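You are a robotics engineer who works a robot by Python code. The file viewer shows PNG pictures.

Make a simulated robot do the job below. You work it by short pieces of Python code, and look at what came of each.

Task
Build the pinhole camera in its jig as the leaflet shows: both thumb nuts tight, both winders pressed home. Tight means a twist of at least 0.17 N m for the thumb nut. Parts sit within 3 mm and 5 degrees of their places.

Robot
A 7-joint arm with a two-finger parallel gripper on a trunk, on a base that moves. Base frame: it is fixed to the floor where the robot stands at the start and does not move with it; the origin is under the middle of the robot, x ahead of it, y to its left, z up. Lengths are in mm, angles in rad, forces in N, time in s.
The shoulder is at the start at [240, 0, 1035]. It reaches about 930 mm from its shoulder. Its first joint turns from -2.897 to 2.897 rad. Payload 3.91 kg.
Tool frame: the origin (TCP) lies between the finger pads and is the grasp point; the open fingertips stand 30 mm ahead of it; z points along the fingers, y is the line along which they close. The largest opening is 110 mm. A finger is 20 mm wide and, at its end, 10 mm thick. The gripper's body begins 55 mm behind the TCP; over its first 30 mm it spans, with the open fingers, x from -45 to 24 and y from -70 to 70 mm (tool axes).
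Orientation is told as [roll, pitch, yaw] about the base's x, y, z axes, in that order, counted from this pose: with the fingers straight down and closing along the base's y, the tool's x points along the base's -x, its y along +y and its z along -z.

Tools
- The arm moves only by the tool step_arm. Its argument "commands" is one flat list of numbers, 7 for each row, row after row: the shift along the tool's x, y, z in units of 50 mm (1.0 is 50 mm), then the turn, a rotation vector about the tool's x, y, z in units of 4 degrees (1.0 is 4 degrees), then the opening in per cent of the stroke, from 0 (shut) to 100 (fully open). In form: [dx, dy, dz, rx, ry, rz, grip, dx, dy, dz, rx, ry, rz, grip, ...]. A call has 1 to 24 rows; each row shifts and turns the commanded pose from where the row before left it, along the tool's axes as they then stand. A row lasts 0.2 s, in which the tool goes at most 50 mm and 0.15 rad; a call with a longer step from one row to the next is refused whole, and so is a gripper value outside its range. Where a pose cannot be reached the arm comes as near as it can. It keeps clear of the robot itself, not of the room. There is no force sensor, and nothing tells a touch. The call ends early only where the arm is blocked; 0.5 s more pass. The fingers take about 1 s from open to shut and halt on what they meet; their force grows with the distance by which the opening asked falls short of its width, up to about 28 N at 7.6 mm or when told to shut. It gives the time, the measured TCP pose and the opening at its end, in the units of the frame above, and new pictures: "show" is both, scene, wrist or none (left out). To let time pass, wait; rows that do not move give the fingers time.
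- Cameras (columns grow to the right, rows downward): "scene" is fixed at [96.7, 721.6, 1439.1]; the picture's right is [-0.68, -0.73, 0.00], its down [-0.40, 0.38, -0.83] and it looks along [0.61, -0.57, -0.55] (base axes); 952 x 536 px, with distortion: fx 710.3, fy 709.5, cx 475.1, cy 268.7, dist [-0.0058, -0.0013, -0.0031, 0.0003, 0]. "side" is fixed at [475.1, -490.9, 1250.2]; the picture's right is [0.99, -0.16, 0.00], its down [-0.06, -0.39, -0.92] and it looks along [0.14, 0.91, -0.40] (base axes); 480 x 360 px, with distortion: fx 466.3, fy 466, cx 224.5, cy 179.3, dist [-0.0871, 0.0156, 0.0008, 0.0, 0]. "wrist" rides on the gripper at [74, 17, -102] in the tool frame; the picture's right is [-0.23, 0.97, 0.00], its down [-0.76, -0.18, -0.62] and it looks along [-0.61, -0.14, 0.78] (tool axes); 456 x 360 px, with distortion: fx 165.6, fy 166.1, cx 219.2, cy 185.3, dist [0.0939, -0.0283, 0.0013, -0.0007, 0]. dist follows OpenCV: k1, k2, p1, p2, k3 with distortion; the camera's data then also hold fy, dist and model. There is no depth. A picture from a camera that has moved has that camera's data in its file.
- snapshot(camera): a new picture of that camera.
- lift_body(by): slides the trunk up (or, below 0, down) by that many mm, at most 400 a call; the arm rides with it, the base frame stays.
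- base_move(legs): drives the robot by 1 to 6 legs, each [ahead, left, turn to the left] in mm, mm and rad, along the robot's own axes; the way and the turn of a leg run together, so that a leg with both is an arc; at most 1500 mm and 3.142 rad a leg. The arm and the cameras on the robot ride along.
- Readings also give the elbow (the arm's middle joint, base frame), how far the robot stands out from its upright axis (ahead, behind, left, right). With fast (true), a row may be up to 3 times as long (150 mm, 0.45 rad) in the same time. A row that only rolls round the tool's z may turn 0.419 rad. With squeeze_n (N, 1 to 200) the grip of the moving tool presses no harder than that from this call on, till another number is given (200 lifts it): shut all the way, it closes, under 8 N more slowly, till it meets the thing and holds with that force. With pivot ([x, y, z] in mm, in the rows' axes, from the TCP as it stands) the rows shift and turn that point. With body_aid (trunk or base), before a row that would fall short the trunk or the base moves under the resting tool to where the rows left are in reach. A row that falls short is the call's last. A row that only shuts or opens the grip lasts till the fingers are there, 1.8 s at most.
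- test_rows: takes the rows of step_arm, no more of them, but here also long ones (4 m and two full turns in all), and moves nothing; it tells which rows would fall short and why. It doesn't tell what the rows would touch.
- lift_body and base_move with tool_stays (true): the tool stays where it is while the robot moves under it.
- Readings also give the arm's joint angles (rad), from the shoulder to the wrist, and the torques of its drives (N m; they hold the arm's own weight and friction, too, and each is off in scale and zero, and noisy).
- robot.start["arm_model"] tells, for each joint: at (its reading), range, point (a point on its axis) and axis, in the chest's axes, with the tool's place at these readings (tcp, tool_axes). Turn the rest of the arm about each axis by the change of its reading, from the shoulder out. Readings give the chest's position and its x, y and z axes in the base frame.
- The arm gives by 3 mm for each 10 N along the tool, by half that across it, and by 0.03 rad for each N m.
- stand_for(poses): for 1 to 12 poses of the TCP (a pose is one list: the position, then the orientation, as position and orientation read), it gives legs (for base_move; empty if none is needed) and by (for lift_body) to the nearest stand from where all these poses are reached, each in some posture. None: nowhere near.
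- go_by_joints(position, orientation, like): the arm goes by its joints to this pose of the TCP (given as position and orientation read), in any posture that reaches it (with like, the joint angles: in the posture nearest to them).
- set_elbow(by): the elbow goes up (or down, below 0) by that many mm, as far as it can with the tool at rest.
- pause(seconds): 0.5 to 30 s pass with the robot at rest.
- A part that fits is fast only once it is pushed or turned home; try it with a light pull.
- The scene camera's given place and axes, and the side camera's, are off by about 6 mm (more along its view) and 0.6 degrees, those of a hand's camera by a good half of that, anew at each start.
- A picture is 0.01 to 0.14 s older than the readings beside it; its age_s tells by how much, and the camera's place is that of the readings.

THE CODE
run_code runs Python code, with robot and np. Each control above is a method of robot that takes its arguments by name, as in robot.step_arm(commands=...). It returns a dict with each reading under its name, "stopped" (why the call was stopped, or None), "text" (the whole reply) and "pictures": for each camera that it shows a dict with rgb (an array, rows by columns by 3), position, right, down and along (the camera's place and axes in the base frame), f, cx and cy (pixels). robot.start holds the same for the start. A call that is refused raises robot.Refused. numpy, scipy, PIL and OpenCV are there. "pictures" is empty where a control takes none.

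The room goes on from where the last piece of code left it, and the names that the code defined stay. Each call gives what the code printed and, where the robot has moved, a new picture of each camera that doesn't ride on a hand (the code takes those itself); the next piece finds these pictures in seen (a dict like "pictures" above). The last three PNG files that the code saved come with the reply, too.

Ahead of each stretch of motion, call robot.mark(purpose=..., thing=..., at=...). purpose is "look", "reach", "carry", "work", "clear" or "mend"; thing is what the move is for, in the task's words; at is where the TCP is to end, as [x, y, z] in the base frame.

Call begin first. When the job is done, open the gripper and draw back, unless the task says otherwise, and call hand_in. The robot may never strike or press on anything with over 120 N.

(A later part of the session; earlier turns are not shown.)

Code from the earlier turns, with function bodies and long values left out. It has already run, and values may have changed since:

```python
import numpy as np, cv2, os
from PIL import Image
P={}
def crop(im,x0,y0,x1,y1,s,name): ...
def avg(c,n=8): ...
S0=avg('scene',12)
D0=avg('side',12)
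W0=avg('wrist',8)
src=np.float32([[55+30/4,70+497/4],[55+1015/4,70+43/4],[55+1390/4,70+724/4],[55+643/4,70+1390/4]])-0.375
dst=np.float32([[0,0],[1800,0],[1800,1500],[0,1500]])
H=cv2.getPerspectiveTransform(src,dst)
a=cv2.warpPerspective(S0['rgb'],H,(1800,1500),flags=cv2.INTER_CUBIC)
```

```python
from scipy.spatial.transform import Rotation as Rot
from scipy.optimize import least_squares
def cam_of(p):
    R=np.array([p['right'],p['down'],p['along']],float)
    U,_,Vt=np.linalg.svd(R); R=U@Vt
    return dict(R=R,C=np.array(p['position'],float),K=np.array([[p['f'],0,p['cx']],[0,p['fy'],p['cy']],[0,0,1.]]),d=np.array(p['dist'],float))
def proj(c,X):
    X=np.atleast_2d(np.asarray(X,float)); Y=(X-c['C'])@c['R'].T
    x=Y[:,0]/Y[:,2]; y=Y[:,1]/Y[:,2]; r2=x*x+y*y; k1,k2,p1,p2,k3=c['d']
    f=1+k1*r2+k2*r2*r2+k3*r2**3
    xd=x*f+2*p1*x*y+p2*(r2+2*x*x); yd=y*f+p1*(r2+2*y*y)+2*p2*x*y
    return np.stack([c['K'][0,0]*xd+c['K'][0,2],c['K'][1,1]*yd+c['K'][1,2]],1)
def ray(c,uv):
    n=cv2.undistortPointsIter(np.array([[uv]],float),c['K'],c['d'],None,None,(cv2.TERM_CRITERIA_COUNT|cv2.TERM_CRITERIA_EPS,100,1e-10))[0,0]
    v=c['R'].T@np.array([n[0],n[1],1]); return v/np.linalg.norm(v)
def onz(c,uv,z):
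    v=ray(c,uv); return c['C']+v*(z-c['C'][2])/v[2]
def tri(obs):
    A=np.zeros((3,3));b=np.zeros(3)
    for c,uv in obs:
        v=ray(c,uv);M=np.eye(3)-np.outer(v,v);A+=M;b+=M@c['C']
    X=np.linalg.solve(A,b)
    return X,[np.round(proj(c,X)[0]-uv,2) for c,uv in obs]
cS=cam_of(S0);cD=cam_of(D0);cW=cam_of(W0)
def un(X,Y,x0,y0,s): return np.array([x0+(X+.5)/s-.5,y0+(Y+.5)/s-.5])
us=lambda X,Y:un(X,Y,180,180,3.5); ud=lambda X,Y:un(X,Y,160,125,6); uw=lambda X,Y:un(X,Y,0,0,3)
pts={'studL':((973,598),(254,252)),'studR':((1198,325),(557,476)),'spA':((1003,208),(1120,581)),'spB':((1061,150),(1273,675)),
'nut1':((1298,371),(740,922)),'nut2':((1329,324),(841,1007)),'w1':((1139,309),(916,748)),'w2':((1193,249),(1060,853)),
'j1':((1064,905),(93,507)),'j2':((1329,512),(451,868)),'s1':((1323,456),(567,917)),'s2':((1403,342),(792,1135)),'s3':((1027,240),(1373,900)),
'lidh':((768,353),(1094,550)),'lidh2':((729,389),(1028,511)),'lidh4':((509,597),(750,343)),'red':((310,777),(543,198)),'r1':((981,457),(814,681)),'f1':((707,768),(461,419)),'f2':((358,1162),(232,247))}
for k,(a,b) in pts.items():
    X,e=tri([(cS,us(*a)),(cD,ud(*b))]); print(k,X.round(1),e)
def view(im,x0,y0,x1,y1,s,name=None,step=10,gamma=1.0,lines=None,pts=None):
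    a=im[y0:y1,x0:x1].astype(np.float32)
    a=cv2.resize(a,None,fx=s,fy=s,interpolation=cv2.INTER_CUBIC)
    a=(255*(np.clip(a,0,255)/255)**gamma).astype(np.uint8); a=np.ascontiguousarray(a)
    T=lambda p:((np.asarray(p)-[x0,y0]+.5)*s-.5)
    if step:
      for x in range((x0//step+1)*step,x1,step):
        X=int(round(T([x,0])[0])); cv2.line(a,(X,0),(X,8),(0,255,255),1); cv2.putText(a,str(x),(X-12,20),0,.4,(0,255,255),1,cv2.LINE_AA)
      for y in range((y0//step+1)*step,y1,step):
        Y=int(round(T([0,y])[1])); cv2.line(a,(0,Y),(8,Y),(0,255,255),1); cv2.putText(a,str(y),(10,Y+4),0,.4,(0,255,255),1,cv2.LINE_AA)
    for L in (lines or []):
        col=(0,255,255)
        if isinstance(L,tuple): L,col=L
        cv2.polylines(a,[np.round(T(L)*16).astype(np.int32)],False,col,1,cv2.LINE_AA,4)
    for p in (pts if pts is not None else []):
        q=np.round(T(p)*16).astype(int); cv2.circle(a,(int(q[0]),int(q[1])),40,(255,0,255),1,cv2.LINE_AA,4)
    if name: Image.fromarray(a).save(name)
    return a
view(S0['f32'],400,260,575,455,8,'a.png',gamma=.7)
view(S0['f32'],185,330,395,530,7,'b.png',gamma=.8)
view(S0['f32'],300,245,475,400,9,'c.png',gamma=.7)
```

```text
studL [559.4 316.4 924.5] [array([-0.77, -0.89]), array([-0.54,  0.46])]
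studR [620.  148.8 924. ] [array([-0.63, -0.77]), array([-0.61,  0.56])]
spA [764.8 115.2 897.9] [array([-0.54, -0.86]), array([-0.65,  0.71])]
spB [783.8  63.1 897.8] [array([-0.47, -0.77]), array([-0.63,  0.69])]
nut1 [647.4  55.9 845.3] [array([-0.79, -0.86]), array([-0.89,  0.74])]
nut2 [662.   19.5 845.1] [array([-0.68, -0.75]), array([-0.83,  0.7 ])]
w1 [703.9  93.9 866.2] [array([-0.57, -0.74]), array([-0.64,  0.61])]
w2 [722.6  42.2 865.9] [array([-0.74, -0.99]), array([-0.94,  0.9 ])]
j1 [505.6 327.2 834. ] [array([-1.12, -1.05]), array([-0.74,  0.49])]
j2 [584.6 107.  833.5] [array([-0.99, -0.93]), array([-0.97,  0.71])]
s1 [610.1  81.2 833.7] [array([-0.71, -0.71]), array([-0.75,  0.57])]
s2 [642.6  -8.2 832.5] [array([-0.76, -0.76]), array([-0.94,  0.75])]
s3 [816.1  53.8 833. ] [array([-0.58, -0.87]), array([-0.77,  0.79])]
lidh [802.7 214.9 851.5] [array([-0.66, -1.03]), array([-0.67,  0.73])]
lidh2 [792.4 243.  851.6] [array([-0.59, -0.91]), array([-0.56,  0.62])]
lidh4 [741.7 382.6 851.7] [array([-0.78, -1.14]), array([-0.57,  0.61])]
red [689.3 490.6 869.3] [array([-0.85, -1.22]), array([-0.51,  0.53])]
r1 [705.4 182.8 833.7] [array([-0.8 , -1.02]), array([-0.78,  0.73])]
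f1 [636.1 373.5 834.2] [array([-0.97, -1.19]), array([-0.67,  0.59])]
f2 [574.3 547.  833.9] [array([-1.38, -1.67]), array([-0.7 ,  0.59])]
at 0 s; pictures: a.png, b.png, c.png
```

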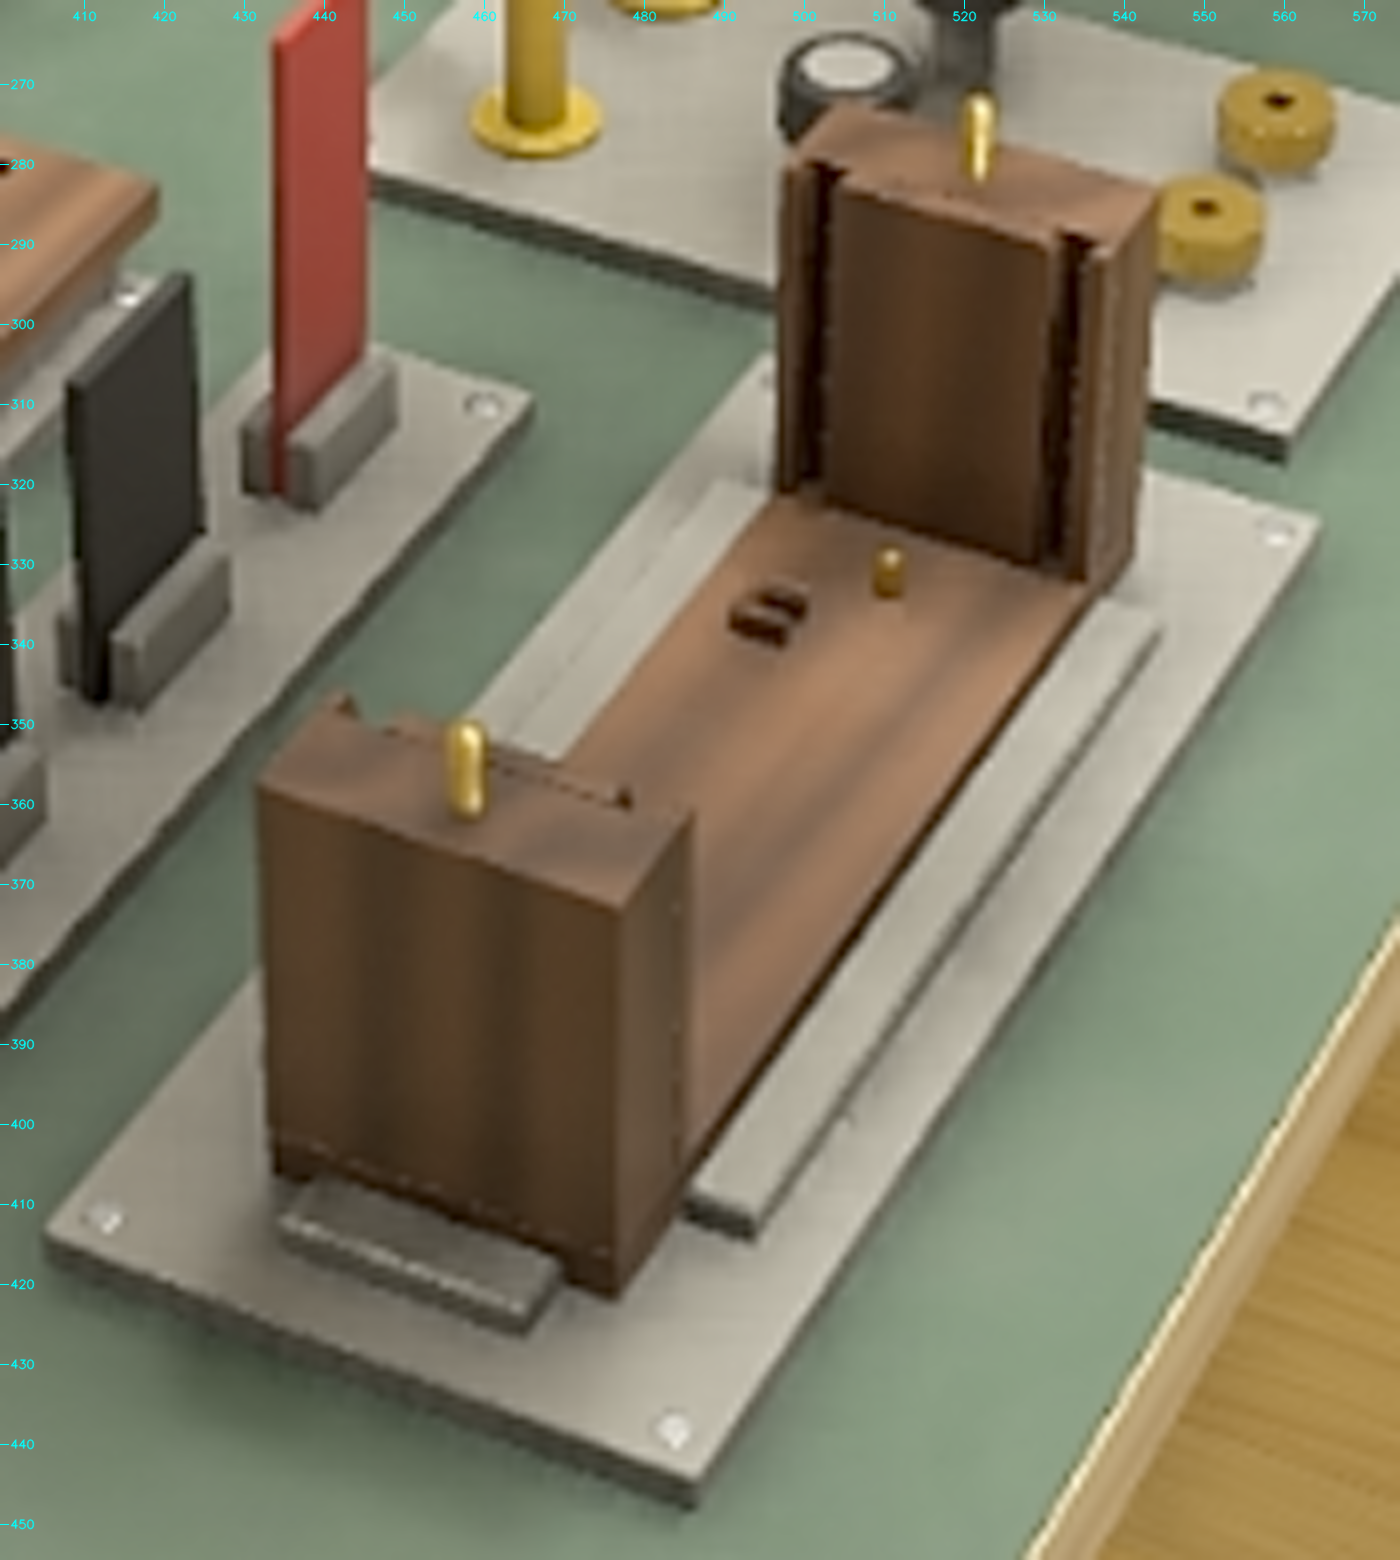

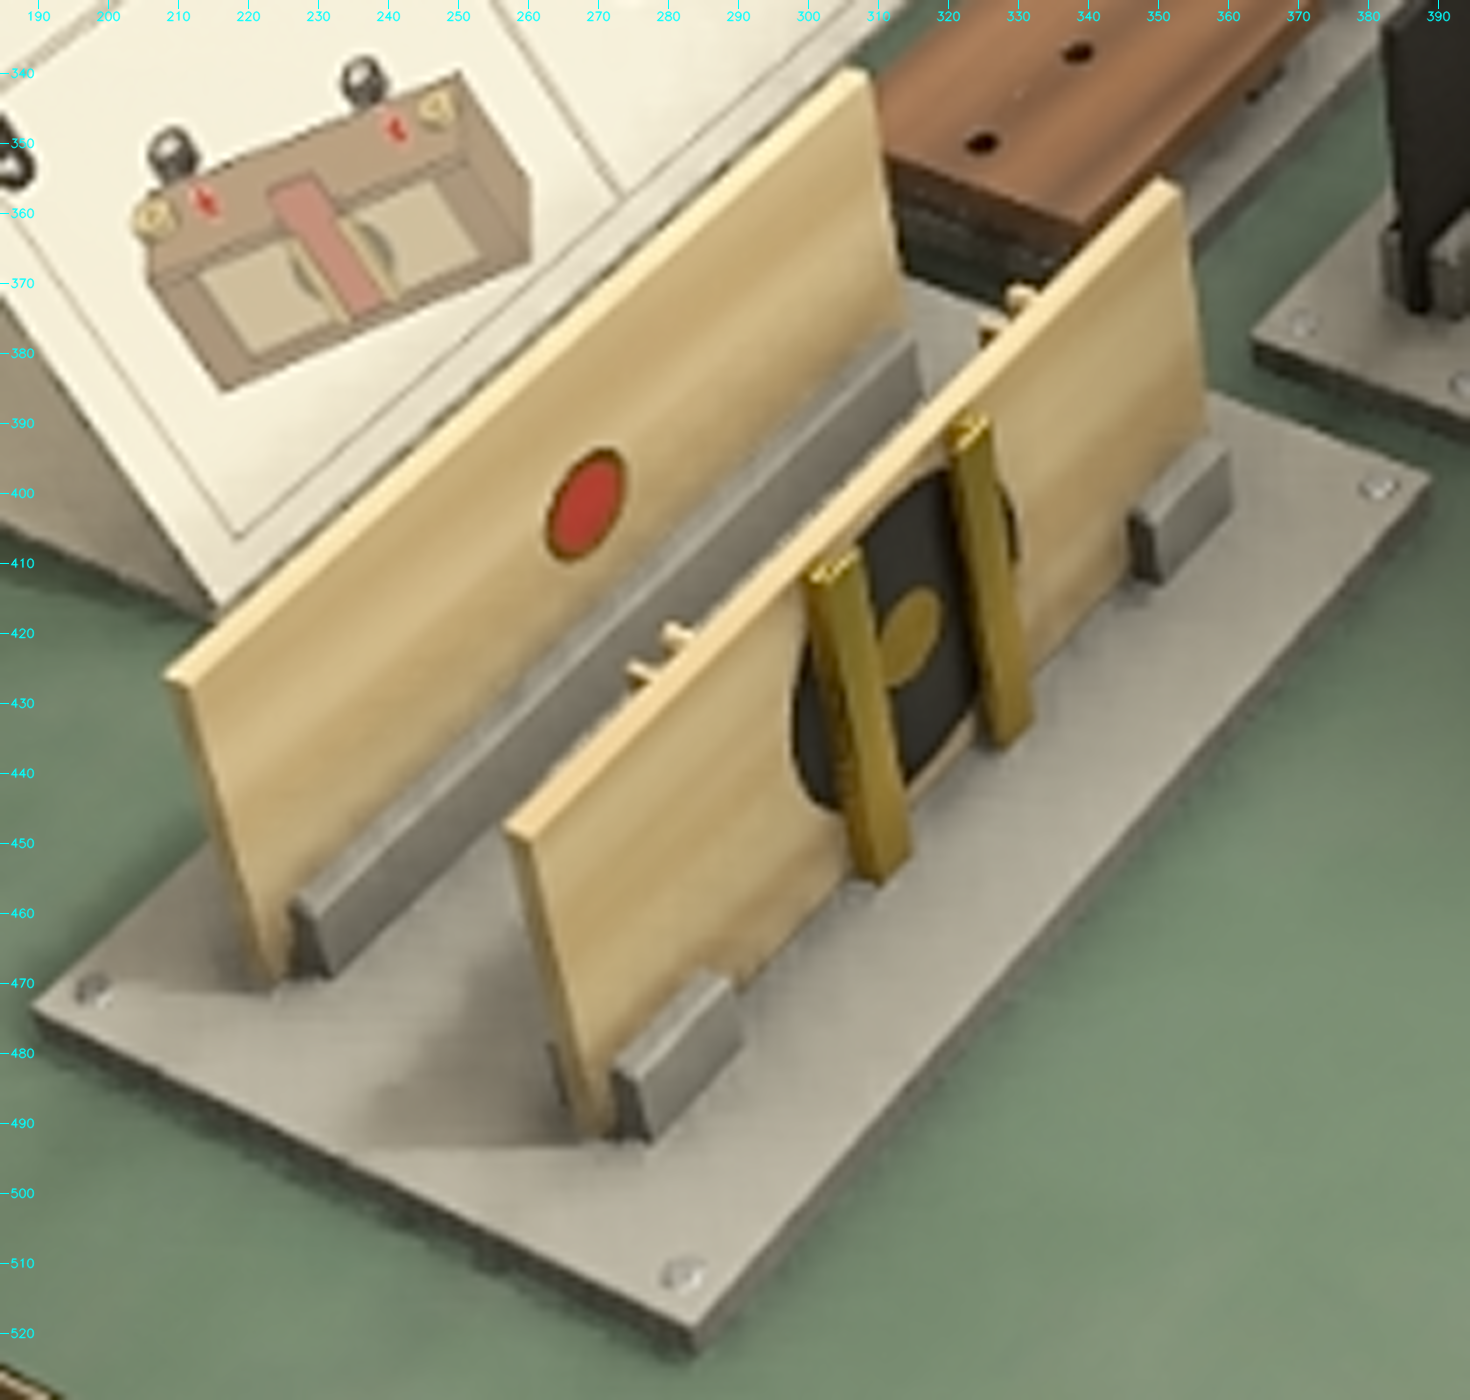

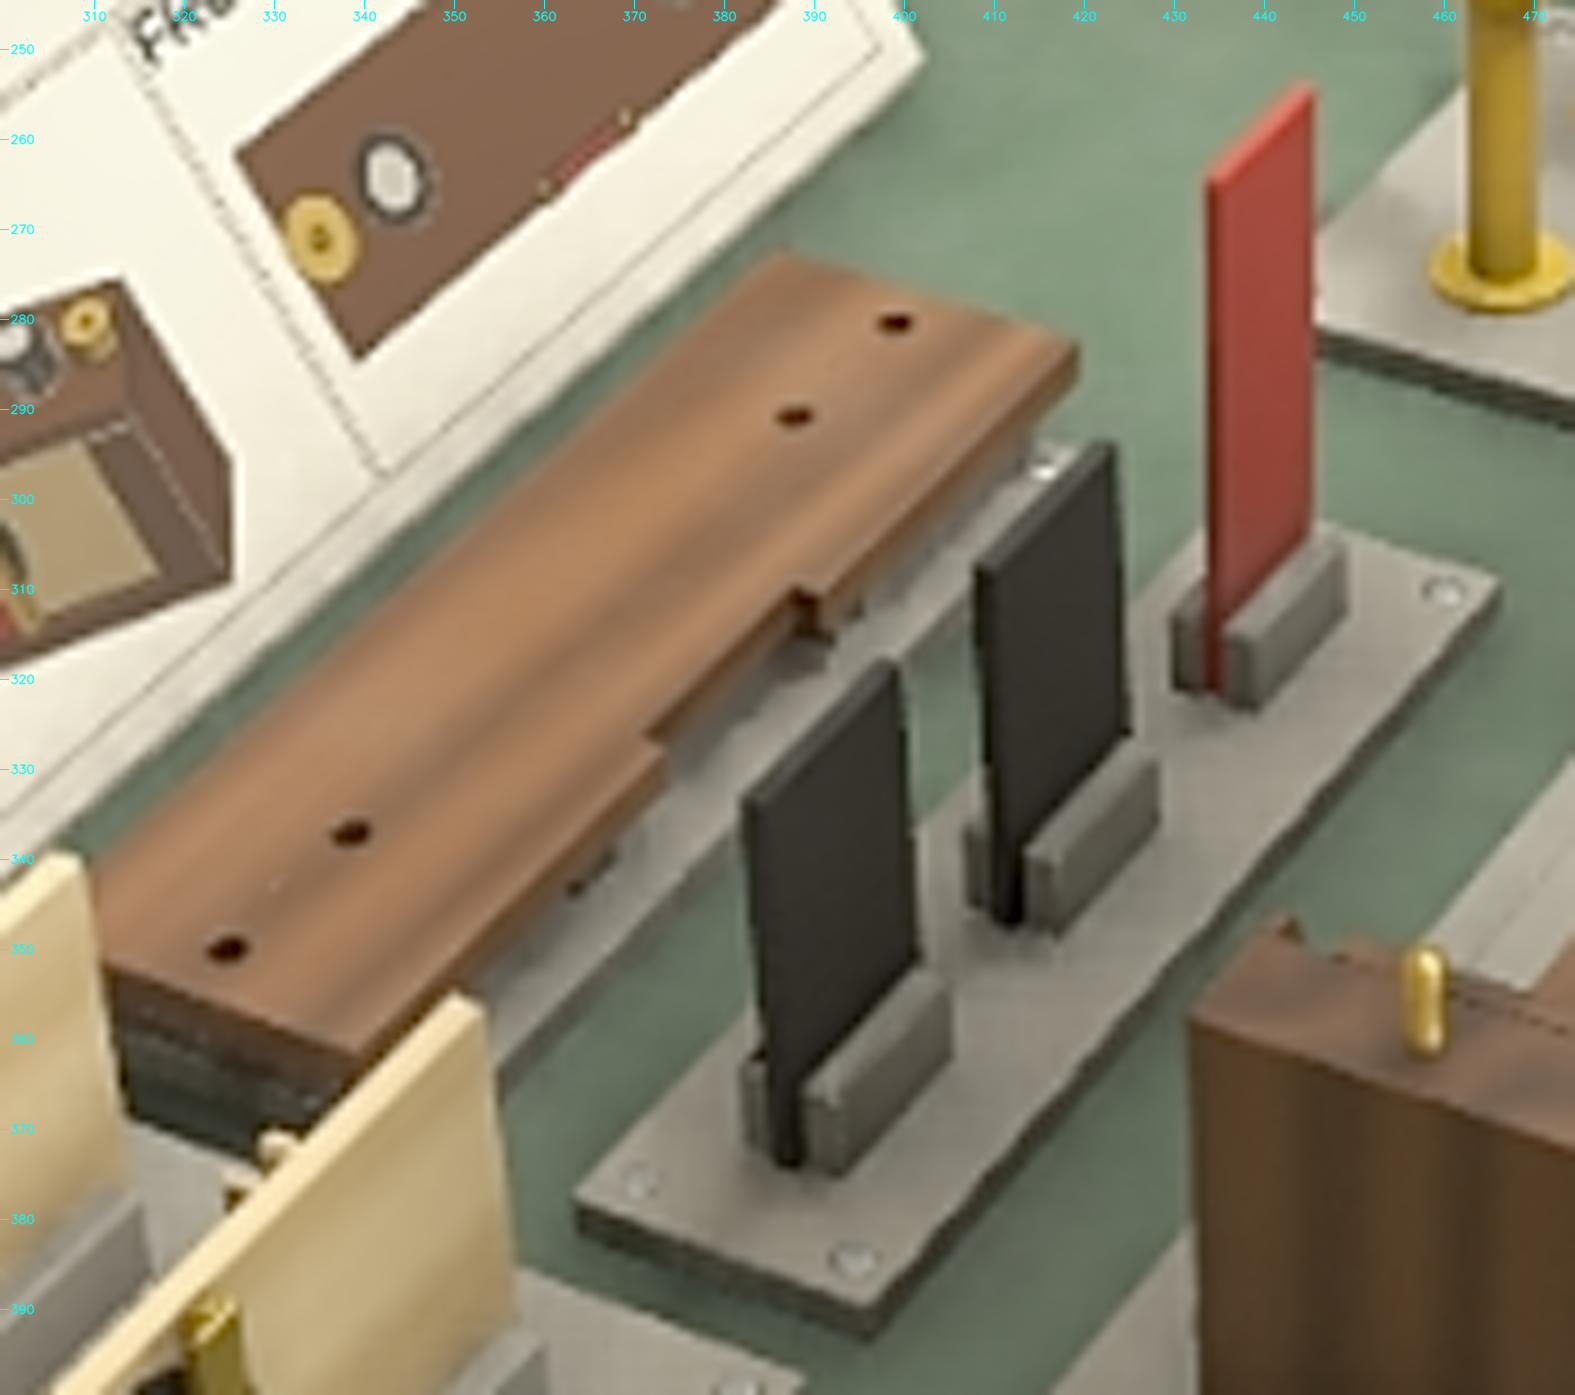

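```python
view(D0['f32'],165,160,300,285,11,'a.png',gamma=.7)
view(S0['f32'],435,205,595,325,9,'b.png',gamma=.8)
view(D0['f32'],200,128,360,250,9,'c.png',gamma=.7)
```

```text
at 0 s; pictures: a.png, b.png, c.png
```

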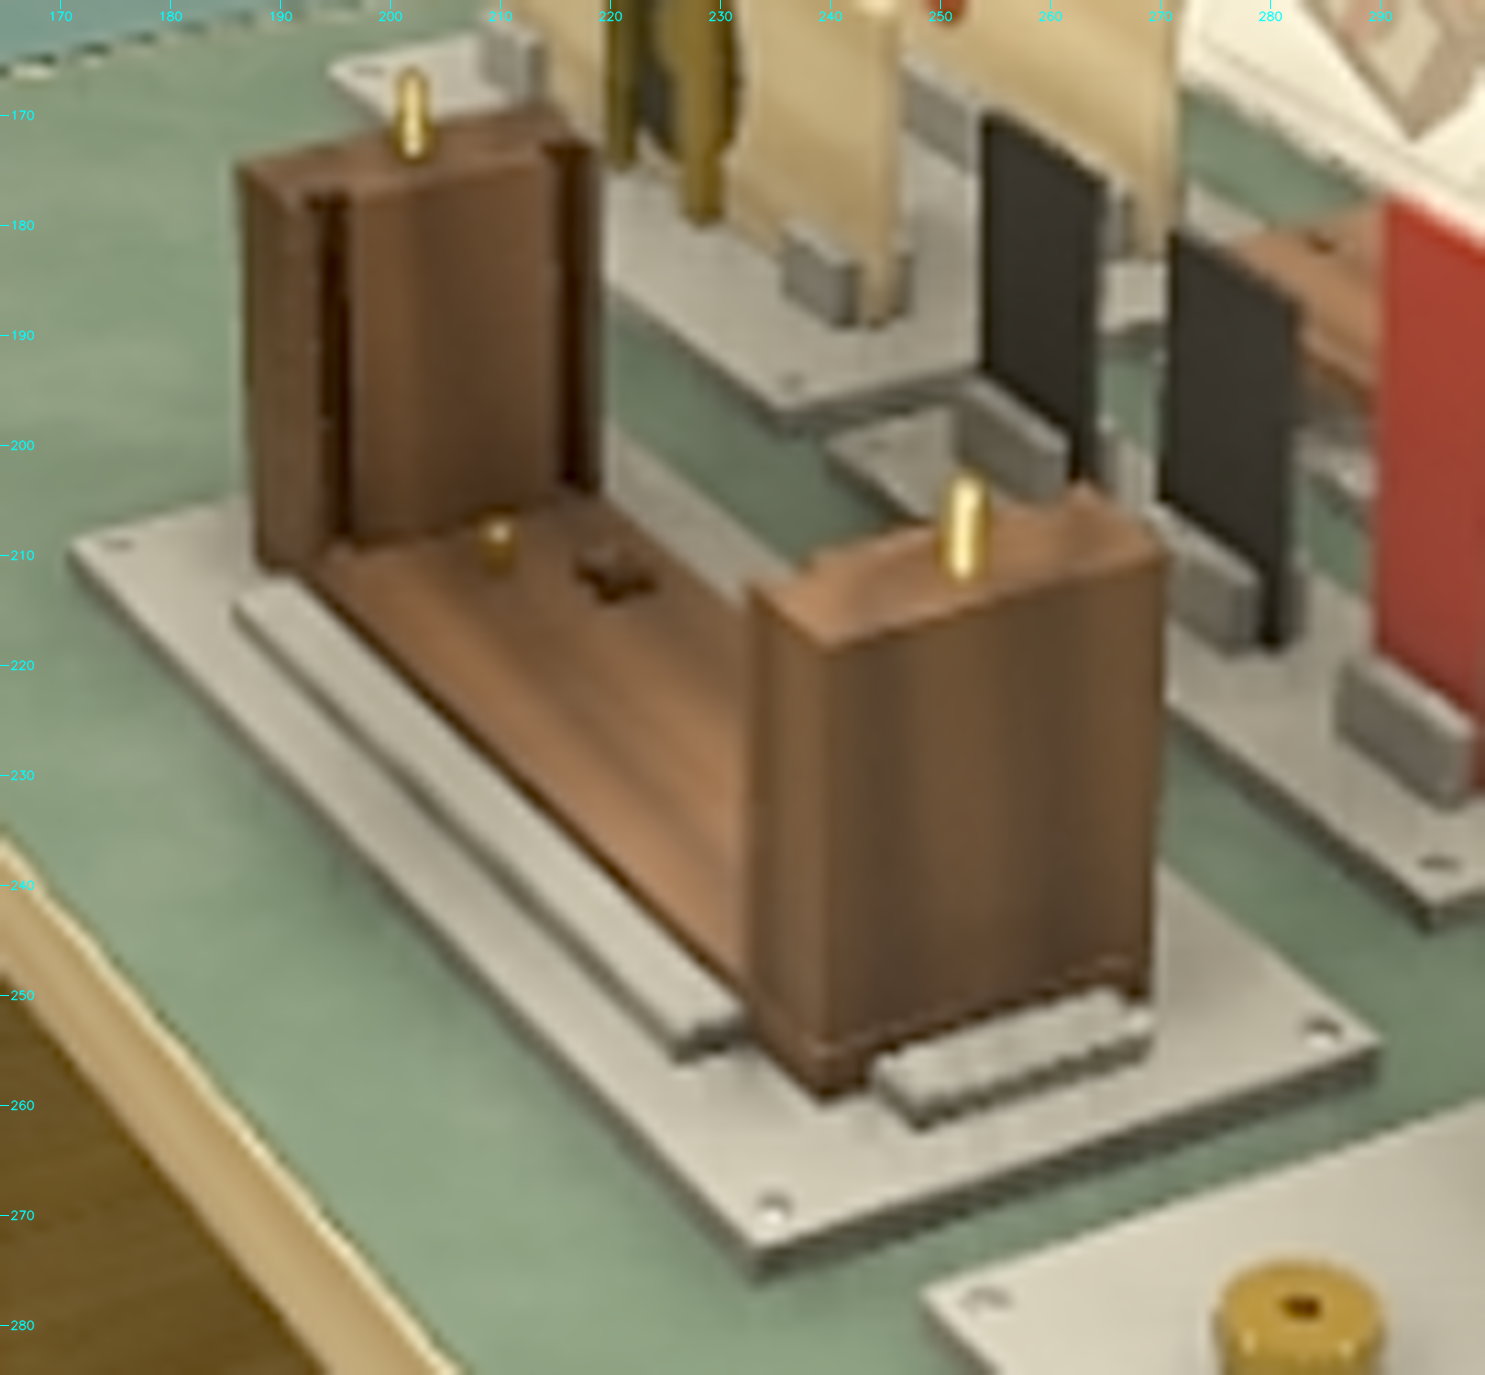

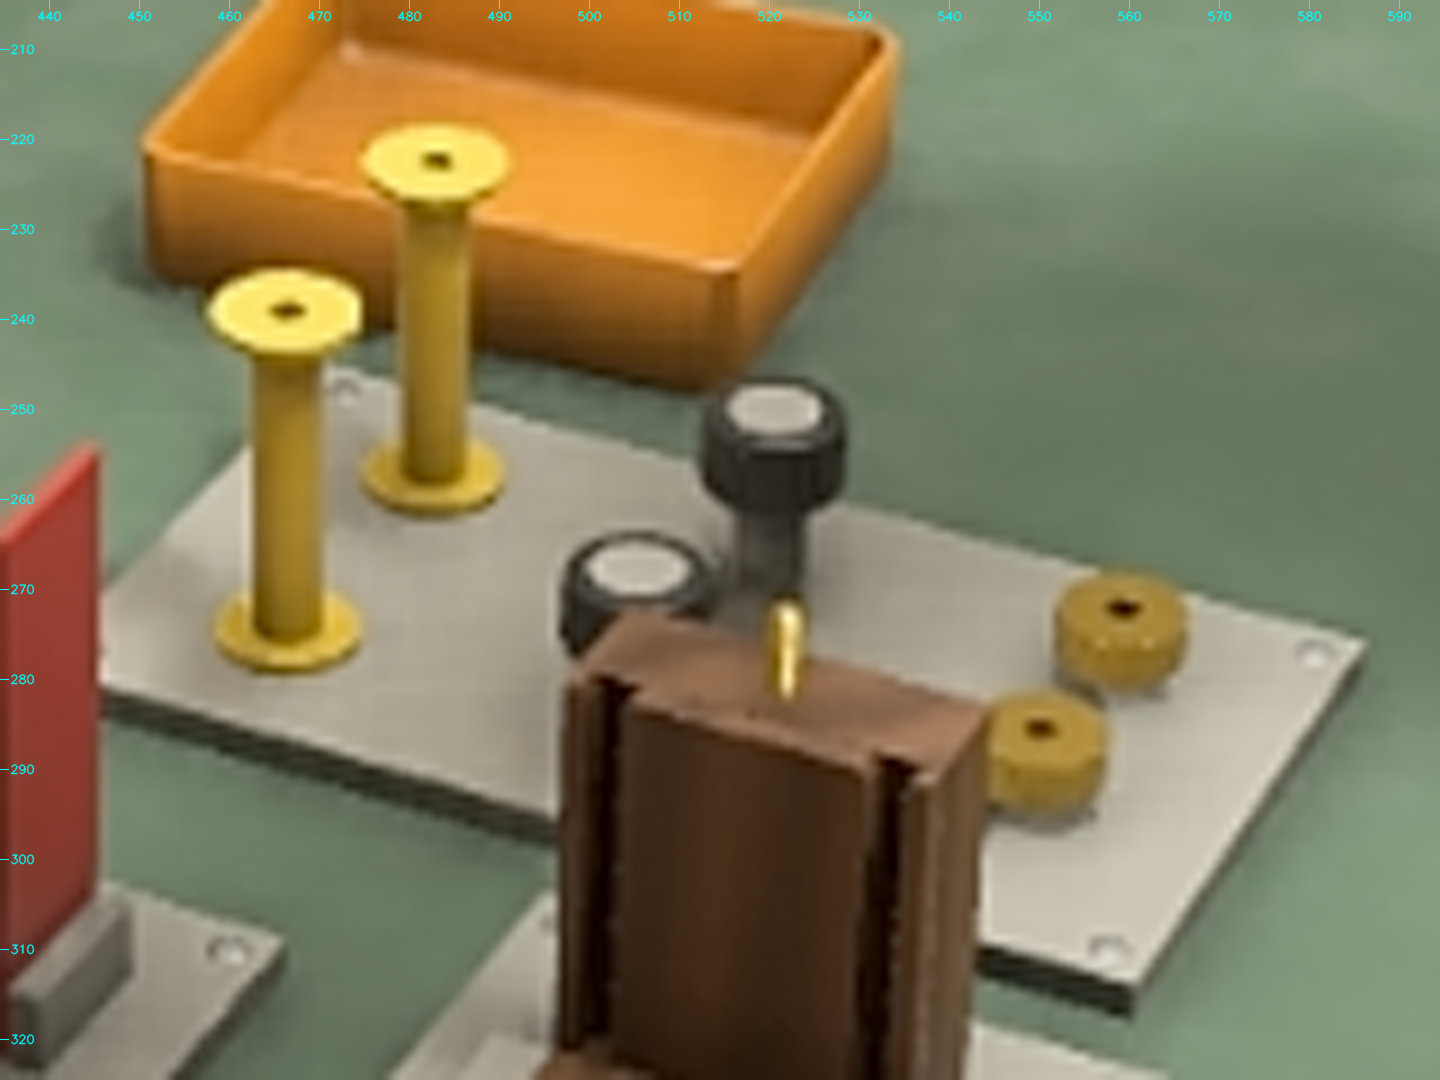

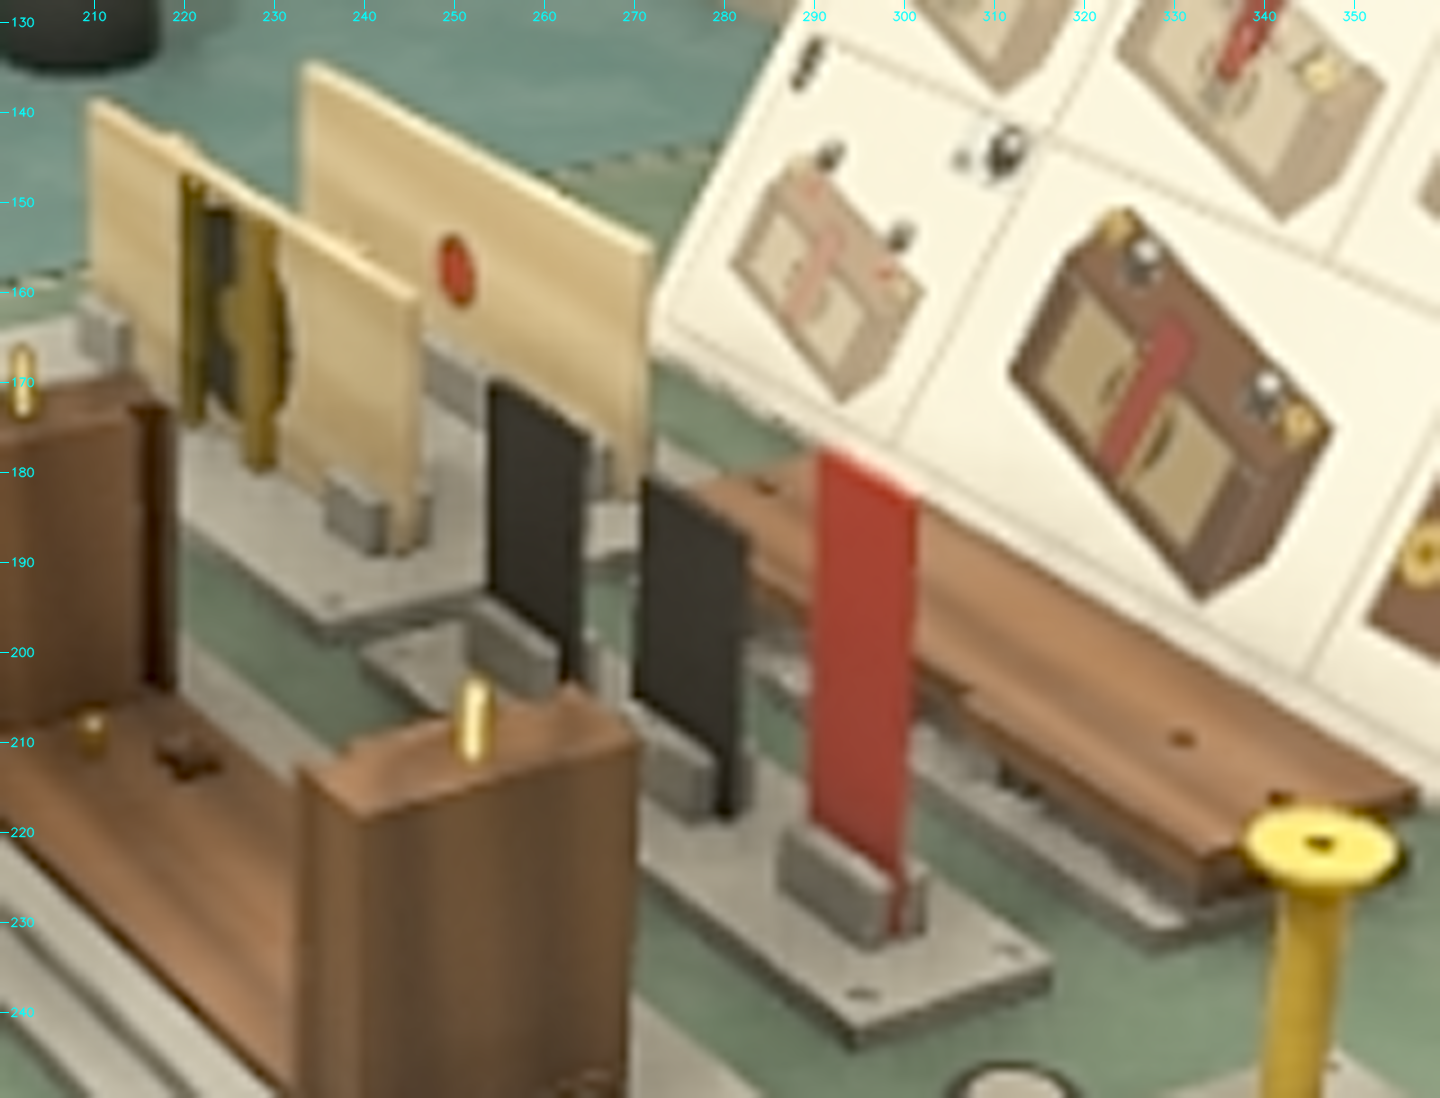

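```python
def Rtool(o):
    return Rot.from_euler('xyz',o).as_matrix()@np.diag([-1.,1,-1])
def boxlines(lo,hi):
    c=np.array([[x,y,z] for x in (lo[0],hi[0]) for y in (lo[1],hi[1]) for z in (lo[2],hi[2])],float)
    return [c[[i,j]] for i in range(8) for j in range(i+1,8) if bin(i^j).count('1')==1]
def fingerlines(p,R,g):
    L=boxlines([-10,g/2,-55],[10,g/2+10,30])+boxlines([-10,-g/2-10,-55],[10,-g/2,30])
    return [l@R.T+p for l in L]
p0=np.array(robot.start['position']);R0=Rtool(robot.start['orientation'])
view(S0['f32'],570,0,770,210,7,'a.png',gamma=.6,lines=[proj(cS,l) for l in fingerlines(p0,R0,110.1)])
view(D0['f32'],60,0,200,100,8,'b.png',gamma=.6,lines=[proj(cD,l) for l in fingerlines(p0,R0,110.1)])
view(W0['f32'],90,90,400,250,5,'c.png',gamma=.7,lines=[proj(cW,np.linspace(l[0],l[1],10)) for l in fingerlines(p0,R0,110.1)])
for i in range(3):
    r=robot.snapshot(camera='wrist'); print({k:v for k,v in r.items() if k!='pictures'}, r['pictures']['wrist']['position'], r['pictures']['wrist']['along'])
```

```text
{'stopped': None, 'text': 'taken', 'taken': ''} [ 360.2  226.3 1279.2] [ 0.6077 -0.1406 -0.7817]
{'stopped': None, 'text': 'taken', 'taken': ''} [ 360.2  226.3 1279.2] [ 0.6077 -0.1406 -0.7817]
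{'stopped': None, 'text': 'taken', 'taken': ''} [ 360.2  226.3 1279.2] [ 0.6077 -0.1406 -0.7817]
at 0 s; pictures: a.png, b.png, c.png
```

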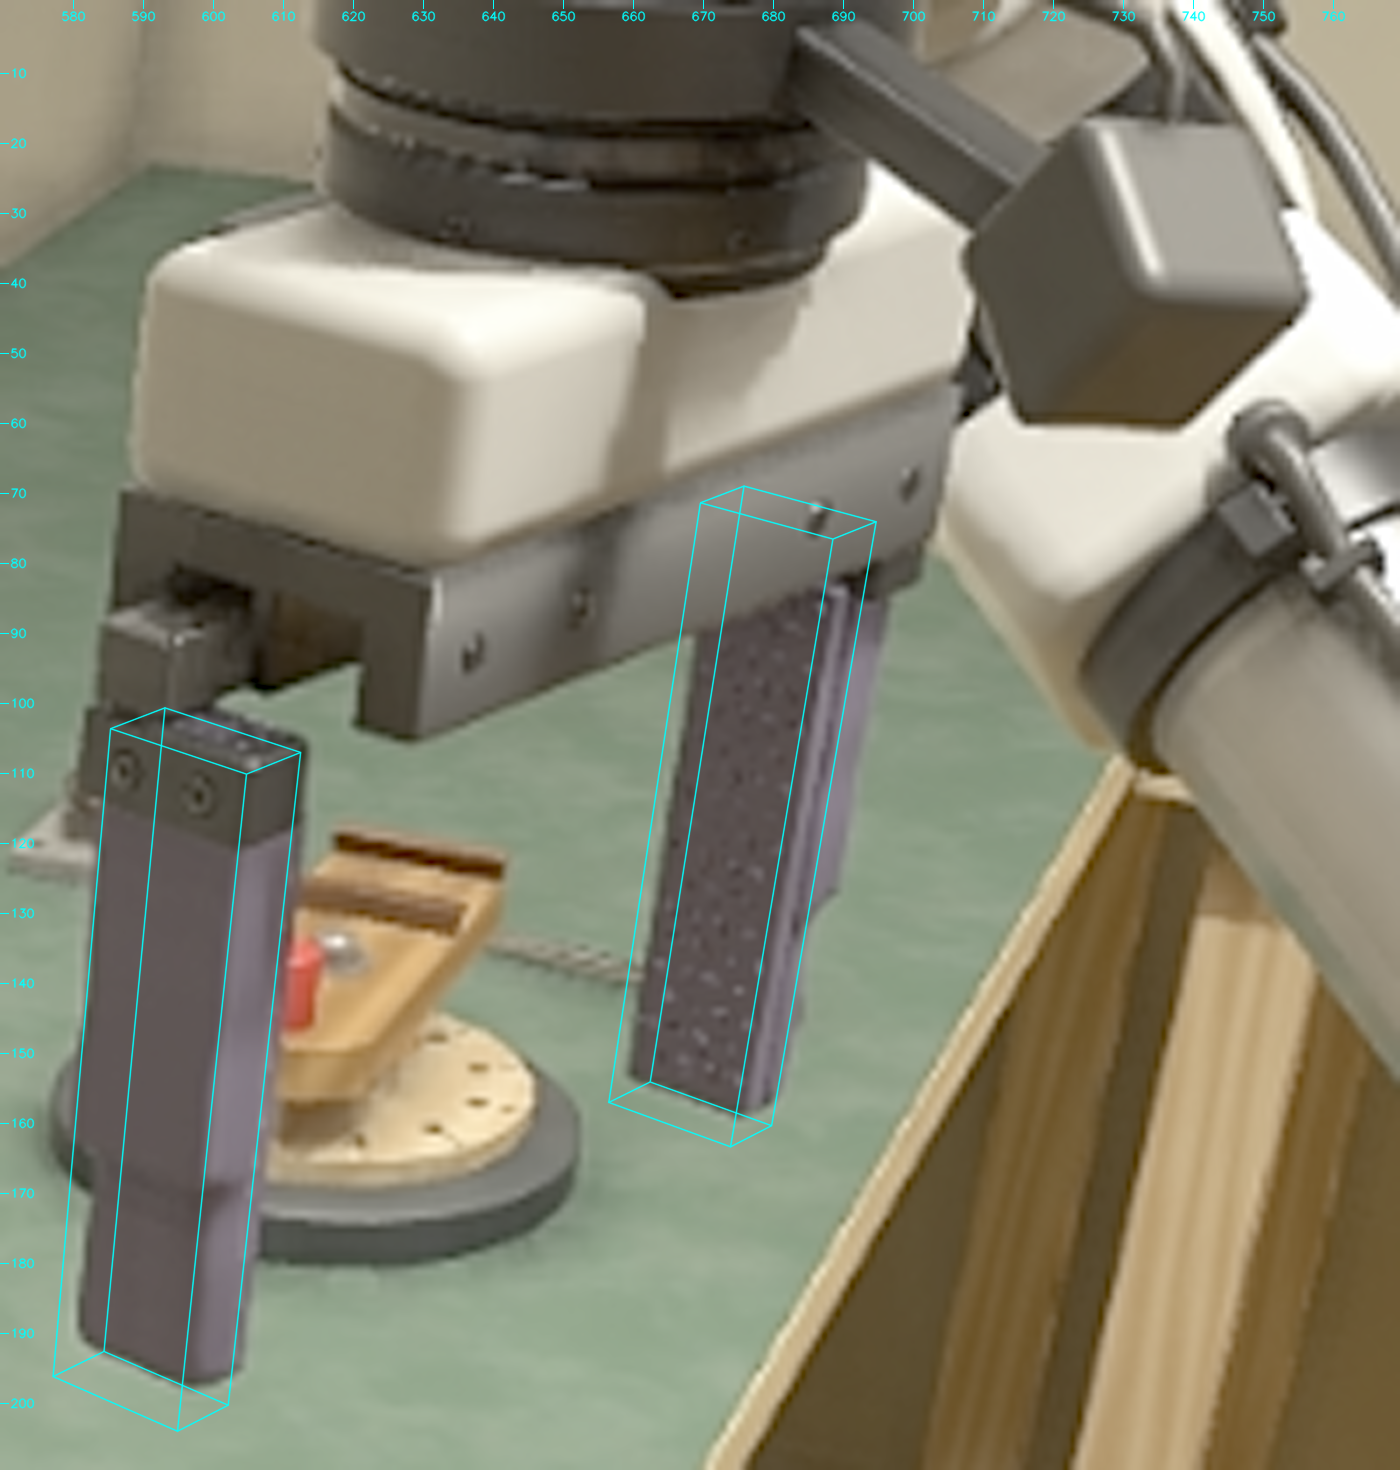

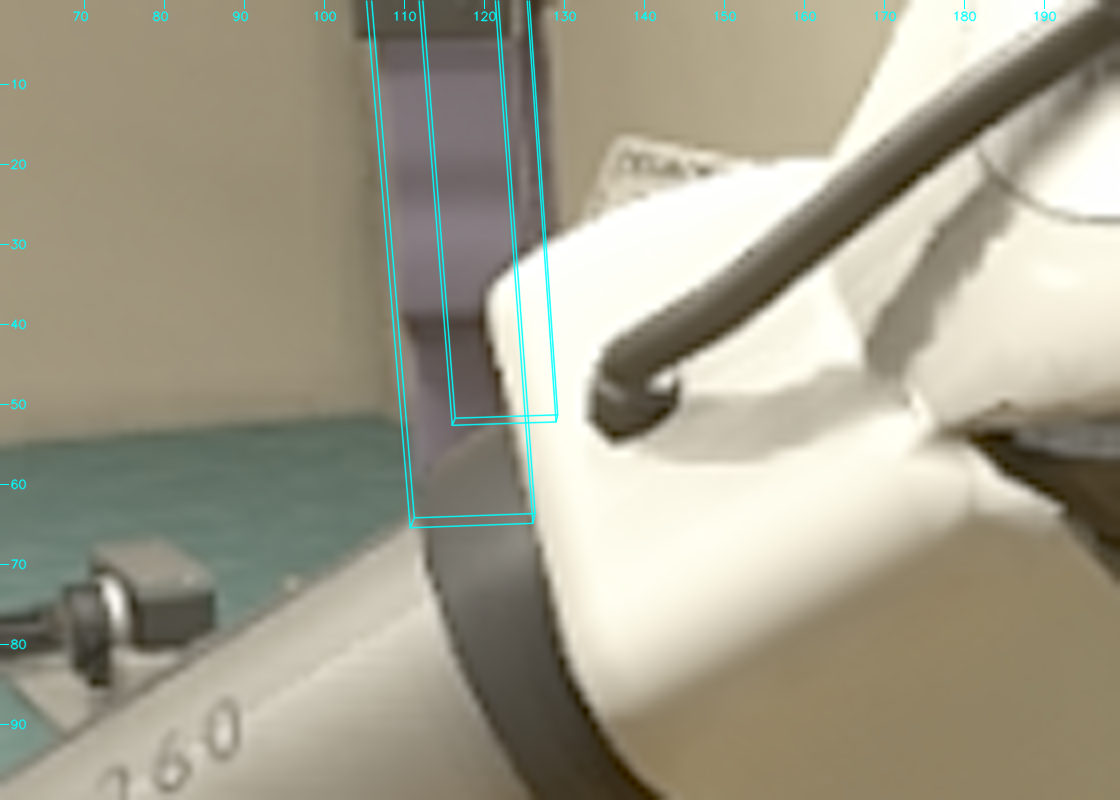

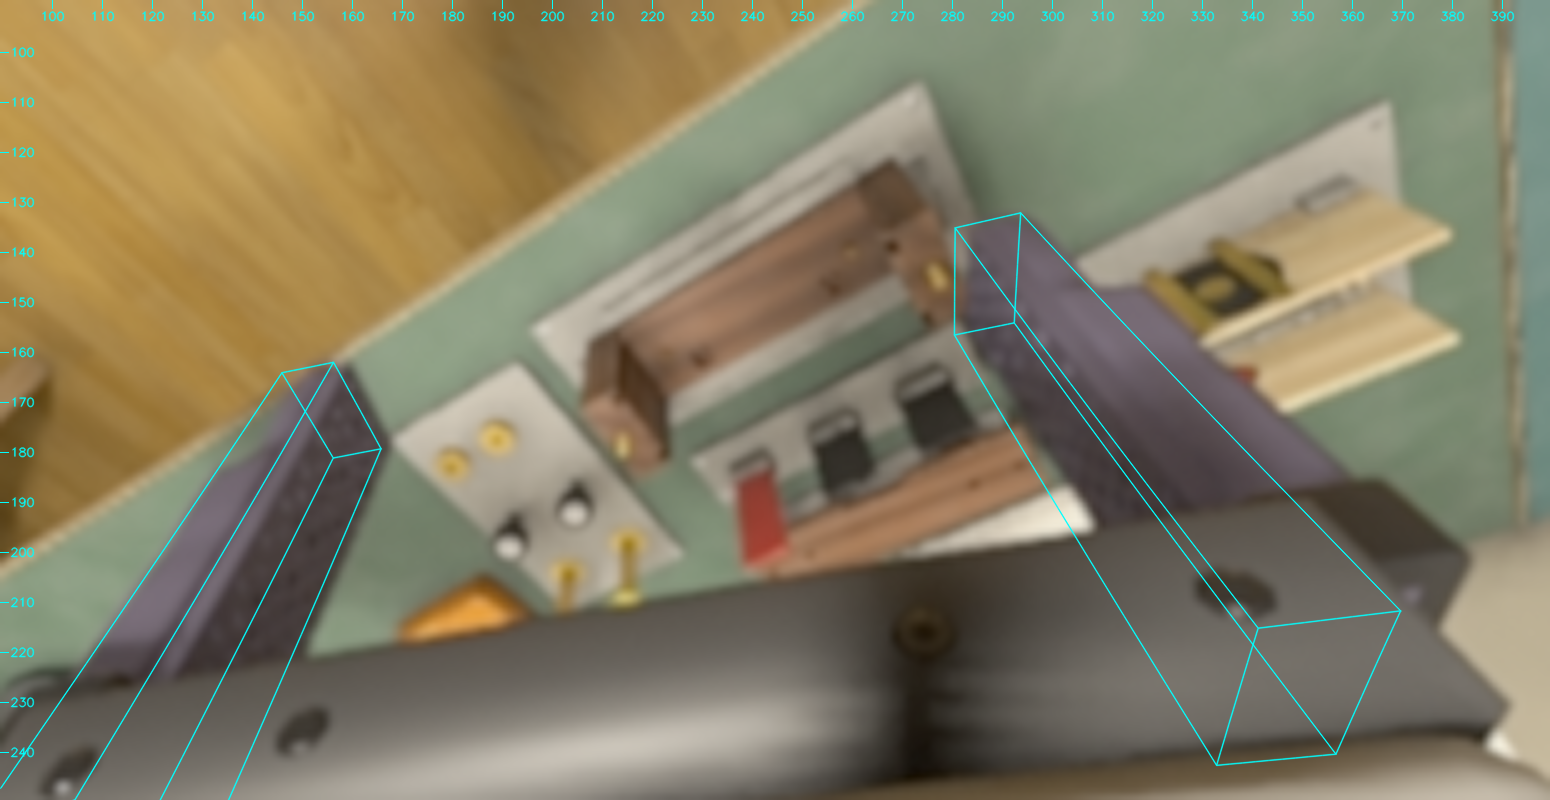

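```python
cS0,cD0=cam_of(S0),cam_of(D0)
def adj(c,q):
    d=dict(c); d['C']=c['C']+q[:3]; d['R']=c['R']@Rot.from_rotvec(q[3:6]*1e-3).as_matrix().T; return d
sa=lambda X,Y:un(X,Y,400,260,8); sb=lambda X,Y:un(X,Y,185,330,7); sc=lambda X,Y:un(X,Y,300,245,9); sd=lambda X,Y:un(X,Y,435,205,9); sh=lambda X,Y:un(X,Y,570,0,7)
da=lambda X,Y:un(X,Y,165,160,11); dc=lambda X,Y:un(X,Y,200,128,9); wc=lambda X,Y:un(X,Y,90,90,5)
OB={ # name:(zgroup, scene, side, wrist)
'J++':('p',sa(46,1232),None,None),'J-+':('p',sa(697,1481),da(66,543),wc(922,82)),'J--':('p',sa(1321,522),da(759,1254),wc(531,328)),'J+-':('p',None,da(1383,1044),None),
'S--':('p',sd(1366,641),ud(787,1168),wc(393,438)),'S-+':('p',sd(1134,988),ud(533,917),wc(519,362)),'S+-':('p',None,ud(1412,908),None),'S++':('p',None,ud(1133,720),wc(683,551)),
'R--':('p',sc(1501,581),dc(853,1029),wc(691,458)),'R-+':('p',sc(870,1309),dc(359,655),None),'R++':('p',sc(574,1198),None,None),'R+-':('p',None,dc(1052,964),None),
'F--':('p',sb(1433,476),dc(325,626),wc(1078,262)),'F-+':('p',sb(693,1326),da(328,70),wc(1390,101)),'F++':('p',sb(30,1008),None,None),
'spA':('sp',sd(286,310),ud(1120,581),wc(625,597)),'spB':('sp',sd(436,160),ud(1273,675),None),
'n1':('n',sd(1040,728),ud(740,922),wc(497,438)),'n2':('n',sd(1123,608),ud(841,1007),wc(452,465)),
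'w1':('w',sd(638,568),ud(916,748),wc(575,512)),'w2':('w',sd(774,409),ud(1060,853),wc(509,546)),
'h1':('l',sc(896,323),dc(1278,798),None),'h2':('l',sc(794,416),dc(1182,739),None),'h3':('l',sc(351,832),None,wc(975,483)),'h4':('l',sc(227,949),dc(765,486),None),
'red':('r',sb(586,504),dc(456,270),None),
'stL':('st',sa(467,728),da(412,72),None),'stR':('st',sa(980,96),da(966,481),None),
'B-+':('b',sa(620,907),da(236,166),None),'B--':('b',sa(1160,189),da(826,648),None),'B++':('b',sa(257,783),None,None),'B+-':('b',sa(838,104),da(1168,545),None),
'Ft+':('f',sb(516,830),dc(95,100),wc(1451,234)),'Ft-':('f',sb(1168,184),dc(410,295),None),'Bk+':('f',sb(176,678),dc(311,63),wc(1459,338)),'Bk-':('f',sb(857,72),dc(644,245),None),
'sh+':('sh',sc(1214,180),dc(823,450),None),'sh-':('sh',sc(1308,88),dc(912,497),None),
'ba+':('ba',sc(751,800),dc(495,382),None),'ba-':('ba',sc(889,660),dc(582,433),None),'bb+':('ba',sc(984,567),dc(648,476),None),'bb-':('ba',sc(1105,441),dc(743,537),None),
}
names=list(OB); zg=sorted({v[0] for v in OB.values()})
zi={'p':833,'sp':898,'n':845,'w':866,'l':851,'r':869,'st':924,'b':910,'f':902,'sh':920,'ba':895}
x0=[0]*18+[zi[g] for g in zg]
for n in names:
    g,s,d,w=OB[n]; X=onz(cS0,s,zi[g]) if s is not None else onz(cD0,d,zi[g]); x0+=list(X[:2])
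x0=np.array(x0,float)
fing=[([-10,-55.05,30],sh(629,1076)),([10,-55.05,30],sh(749,1117))]
def unpack(x):
    z=dict(zip(zg,x[18:18+len(zg)])); xy=x[18+len(zg):].reshape(-1,2)
    return adj(cS0,x[:6]),adj(cD0,x[6:12]),adj(cW,x[12:18]),{n:np.r_[xy[i],z[OB[n][0]]] for i,n in enumerate(names)}
def res(x):
    a,b,c,X=unpack(x); r=[]
    for n in names:
        for cam,uv in zip((a,b,c),OB[n][1:]):
            if uv is not None: r+=list((proj(cam,X[n])[0]-uv)/.35)
    for t,uv in fing: r+=list((proj(a,p0+R0@t)[0]-uv)/.7)
    r+=list(x[:18]/np.array([4,4,4,6,6,6]*2+[2,2,2,4,4,4]))
    return np.array(r)
s=least_squares(res,x0,loss='soft_l1'); cS,cD,cW1,X=unpack(s.x)
print(s.x[:18].round(1),np.sqrt(np.mean(s.fun**2)))
ctr=(X['stL']+X['stR'])/2; d=X['J-+']-X['J--']; th=np.arctan2(-d[0],d[1]); print(ctr,np.degrees(th))
Rj=Rot.from_euler('z',th).as_matrix()
for n in names: print(n,X[n].round(1),((X[n]-[ctr[0],ctr[1],0])@Rj).round(1))
```

```text
[ 0.3  3.7 -3.7 -1.2  0.4  0.4  0.6  1.  -3.7 -2.1  1.3  2.3 -0.7 -0.9
  0.7 -1.2 -2.7 -1. ] 4.185212039799161
[589.4085264  234.79725288 920.12871152] 20.095909871200675
J++ [597.9 369.2 827.2] [ 54.2 123.3 827.2]
J-+ [496.8 332.6 827.2] [-53.4 123.7 827.2]
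J-- [581.8 100.1 827.2] [ -53.4 -123.9  827.2]
J+- [683.2 138.  827.2] [  54.8 -123.1  827.2]
S-- [639.4 -16.5 827.2] [ -39.4 -253.2  827.2]
S-+ [602.1  85.9 827.2] [ -39.2 -144.2  827.2]
S+- [825.8  52.  827.2] [ 159.2 -252.9  827.2]
S++ [790.4 151.6 827.2] [ 160.2 -147.1  827.2]
R-- [701.7 175.6 827.2] [ 85.1 -94.2 827.2]
R-+ [637.7 352.  827.2] [ 85.6  93.5 827.2]
R++ [683.6 368.7 827.2] [134.5  93.4 827.2]
R+- [747.3 192.7 827.2] [133.8 -93.8 827.2]
F-- [632.4 366.9 827.2] [ 85.8 109.3 827.2]
F-+ [564.8 552.8 827.2] [ 86.2 307.1 827.2]
F++ [686.3 597.6 827.2] [215.6 307.5 827.2]
spA [764.8 117.1 893. ] [ 124.3 -170.8  893. ]
spB [784.  65. 893.] [ 124.4 -226.3  893. ]
n1 [647.9  57.7 840.3] [  -5.9 -186.4  840.3]
n2 [662.3  21.  840.3] [  -5.  -225.8  840.3]
w1 [703.9  95.3 861.6] [  59.5 -170.3  861.6]
w2 [722.9  43.4 861.6] [  59.6 -225.6  861.6]
h1 [802.3 217.4 846.5] [193.9 -89.4 846.5]
h2 [792.4 245.7 846.5] [194.4 -59.5 846.5]
h3 [751.8 357.5 846.5] [194.7  59.4 846.5]
h4 [741.6 385.5 846.5] [194.7  89.2 846.5]
red [689.  493.2 863.8] [182.4 208.5 863.8]
stL [558.7 318.9 920.1] [1.000e-01 8.950e+01 9.201e+02]
stR [620.1 150.7 920.1] [-1.000e-01 -8.950e+01  9.201e+02]
B-+ [528.6 317.6 905.3] [-28.7  98.7 905.3]
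B-- [596.2 132.1 905.3] [-28.9 -98.8 905.3]
B++ [583.1 337.4 905.3] [ 29.3  98.5 905.3]
B+- [650.4 153.1 905.3] [ 29.2 -97.7 905.3]
Ft+ [603.4 547.  895.9] [120.4 288.4 895.9]
Ft- [657.5 397.1 895.9] [119.7 129.  895.9]
Bk+ [664.3 569.1 895.9] [185.2 288.3 895.9]
Bk- [718.3 419.1 895.9] [184.4 128.8 895.9]
sh+ [705.1 228.6 925.6] [106.5 -45.5 925.6]
sh- [714.7 202.3 925.6] [106.5 -73.6 925.6]
ba+ [666.4 344.6 895.3] [110.1  76.6 895.3]
ba- [678.3 311.9 895.3] [110.   41.9 895.3]
bb+ [686.6 288.4 895.3] [109.7  16.9 895.3]
bb- [698.5 256.2 895.3] [109.8 -17.4 895.3]
at 0 s; pictures: none, as the robot has not moved
```

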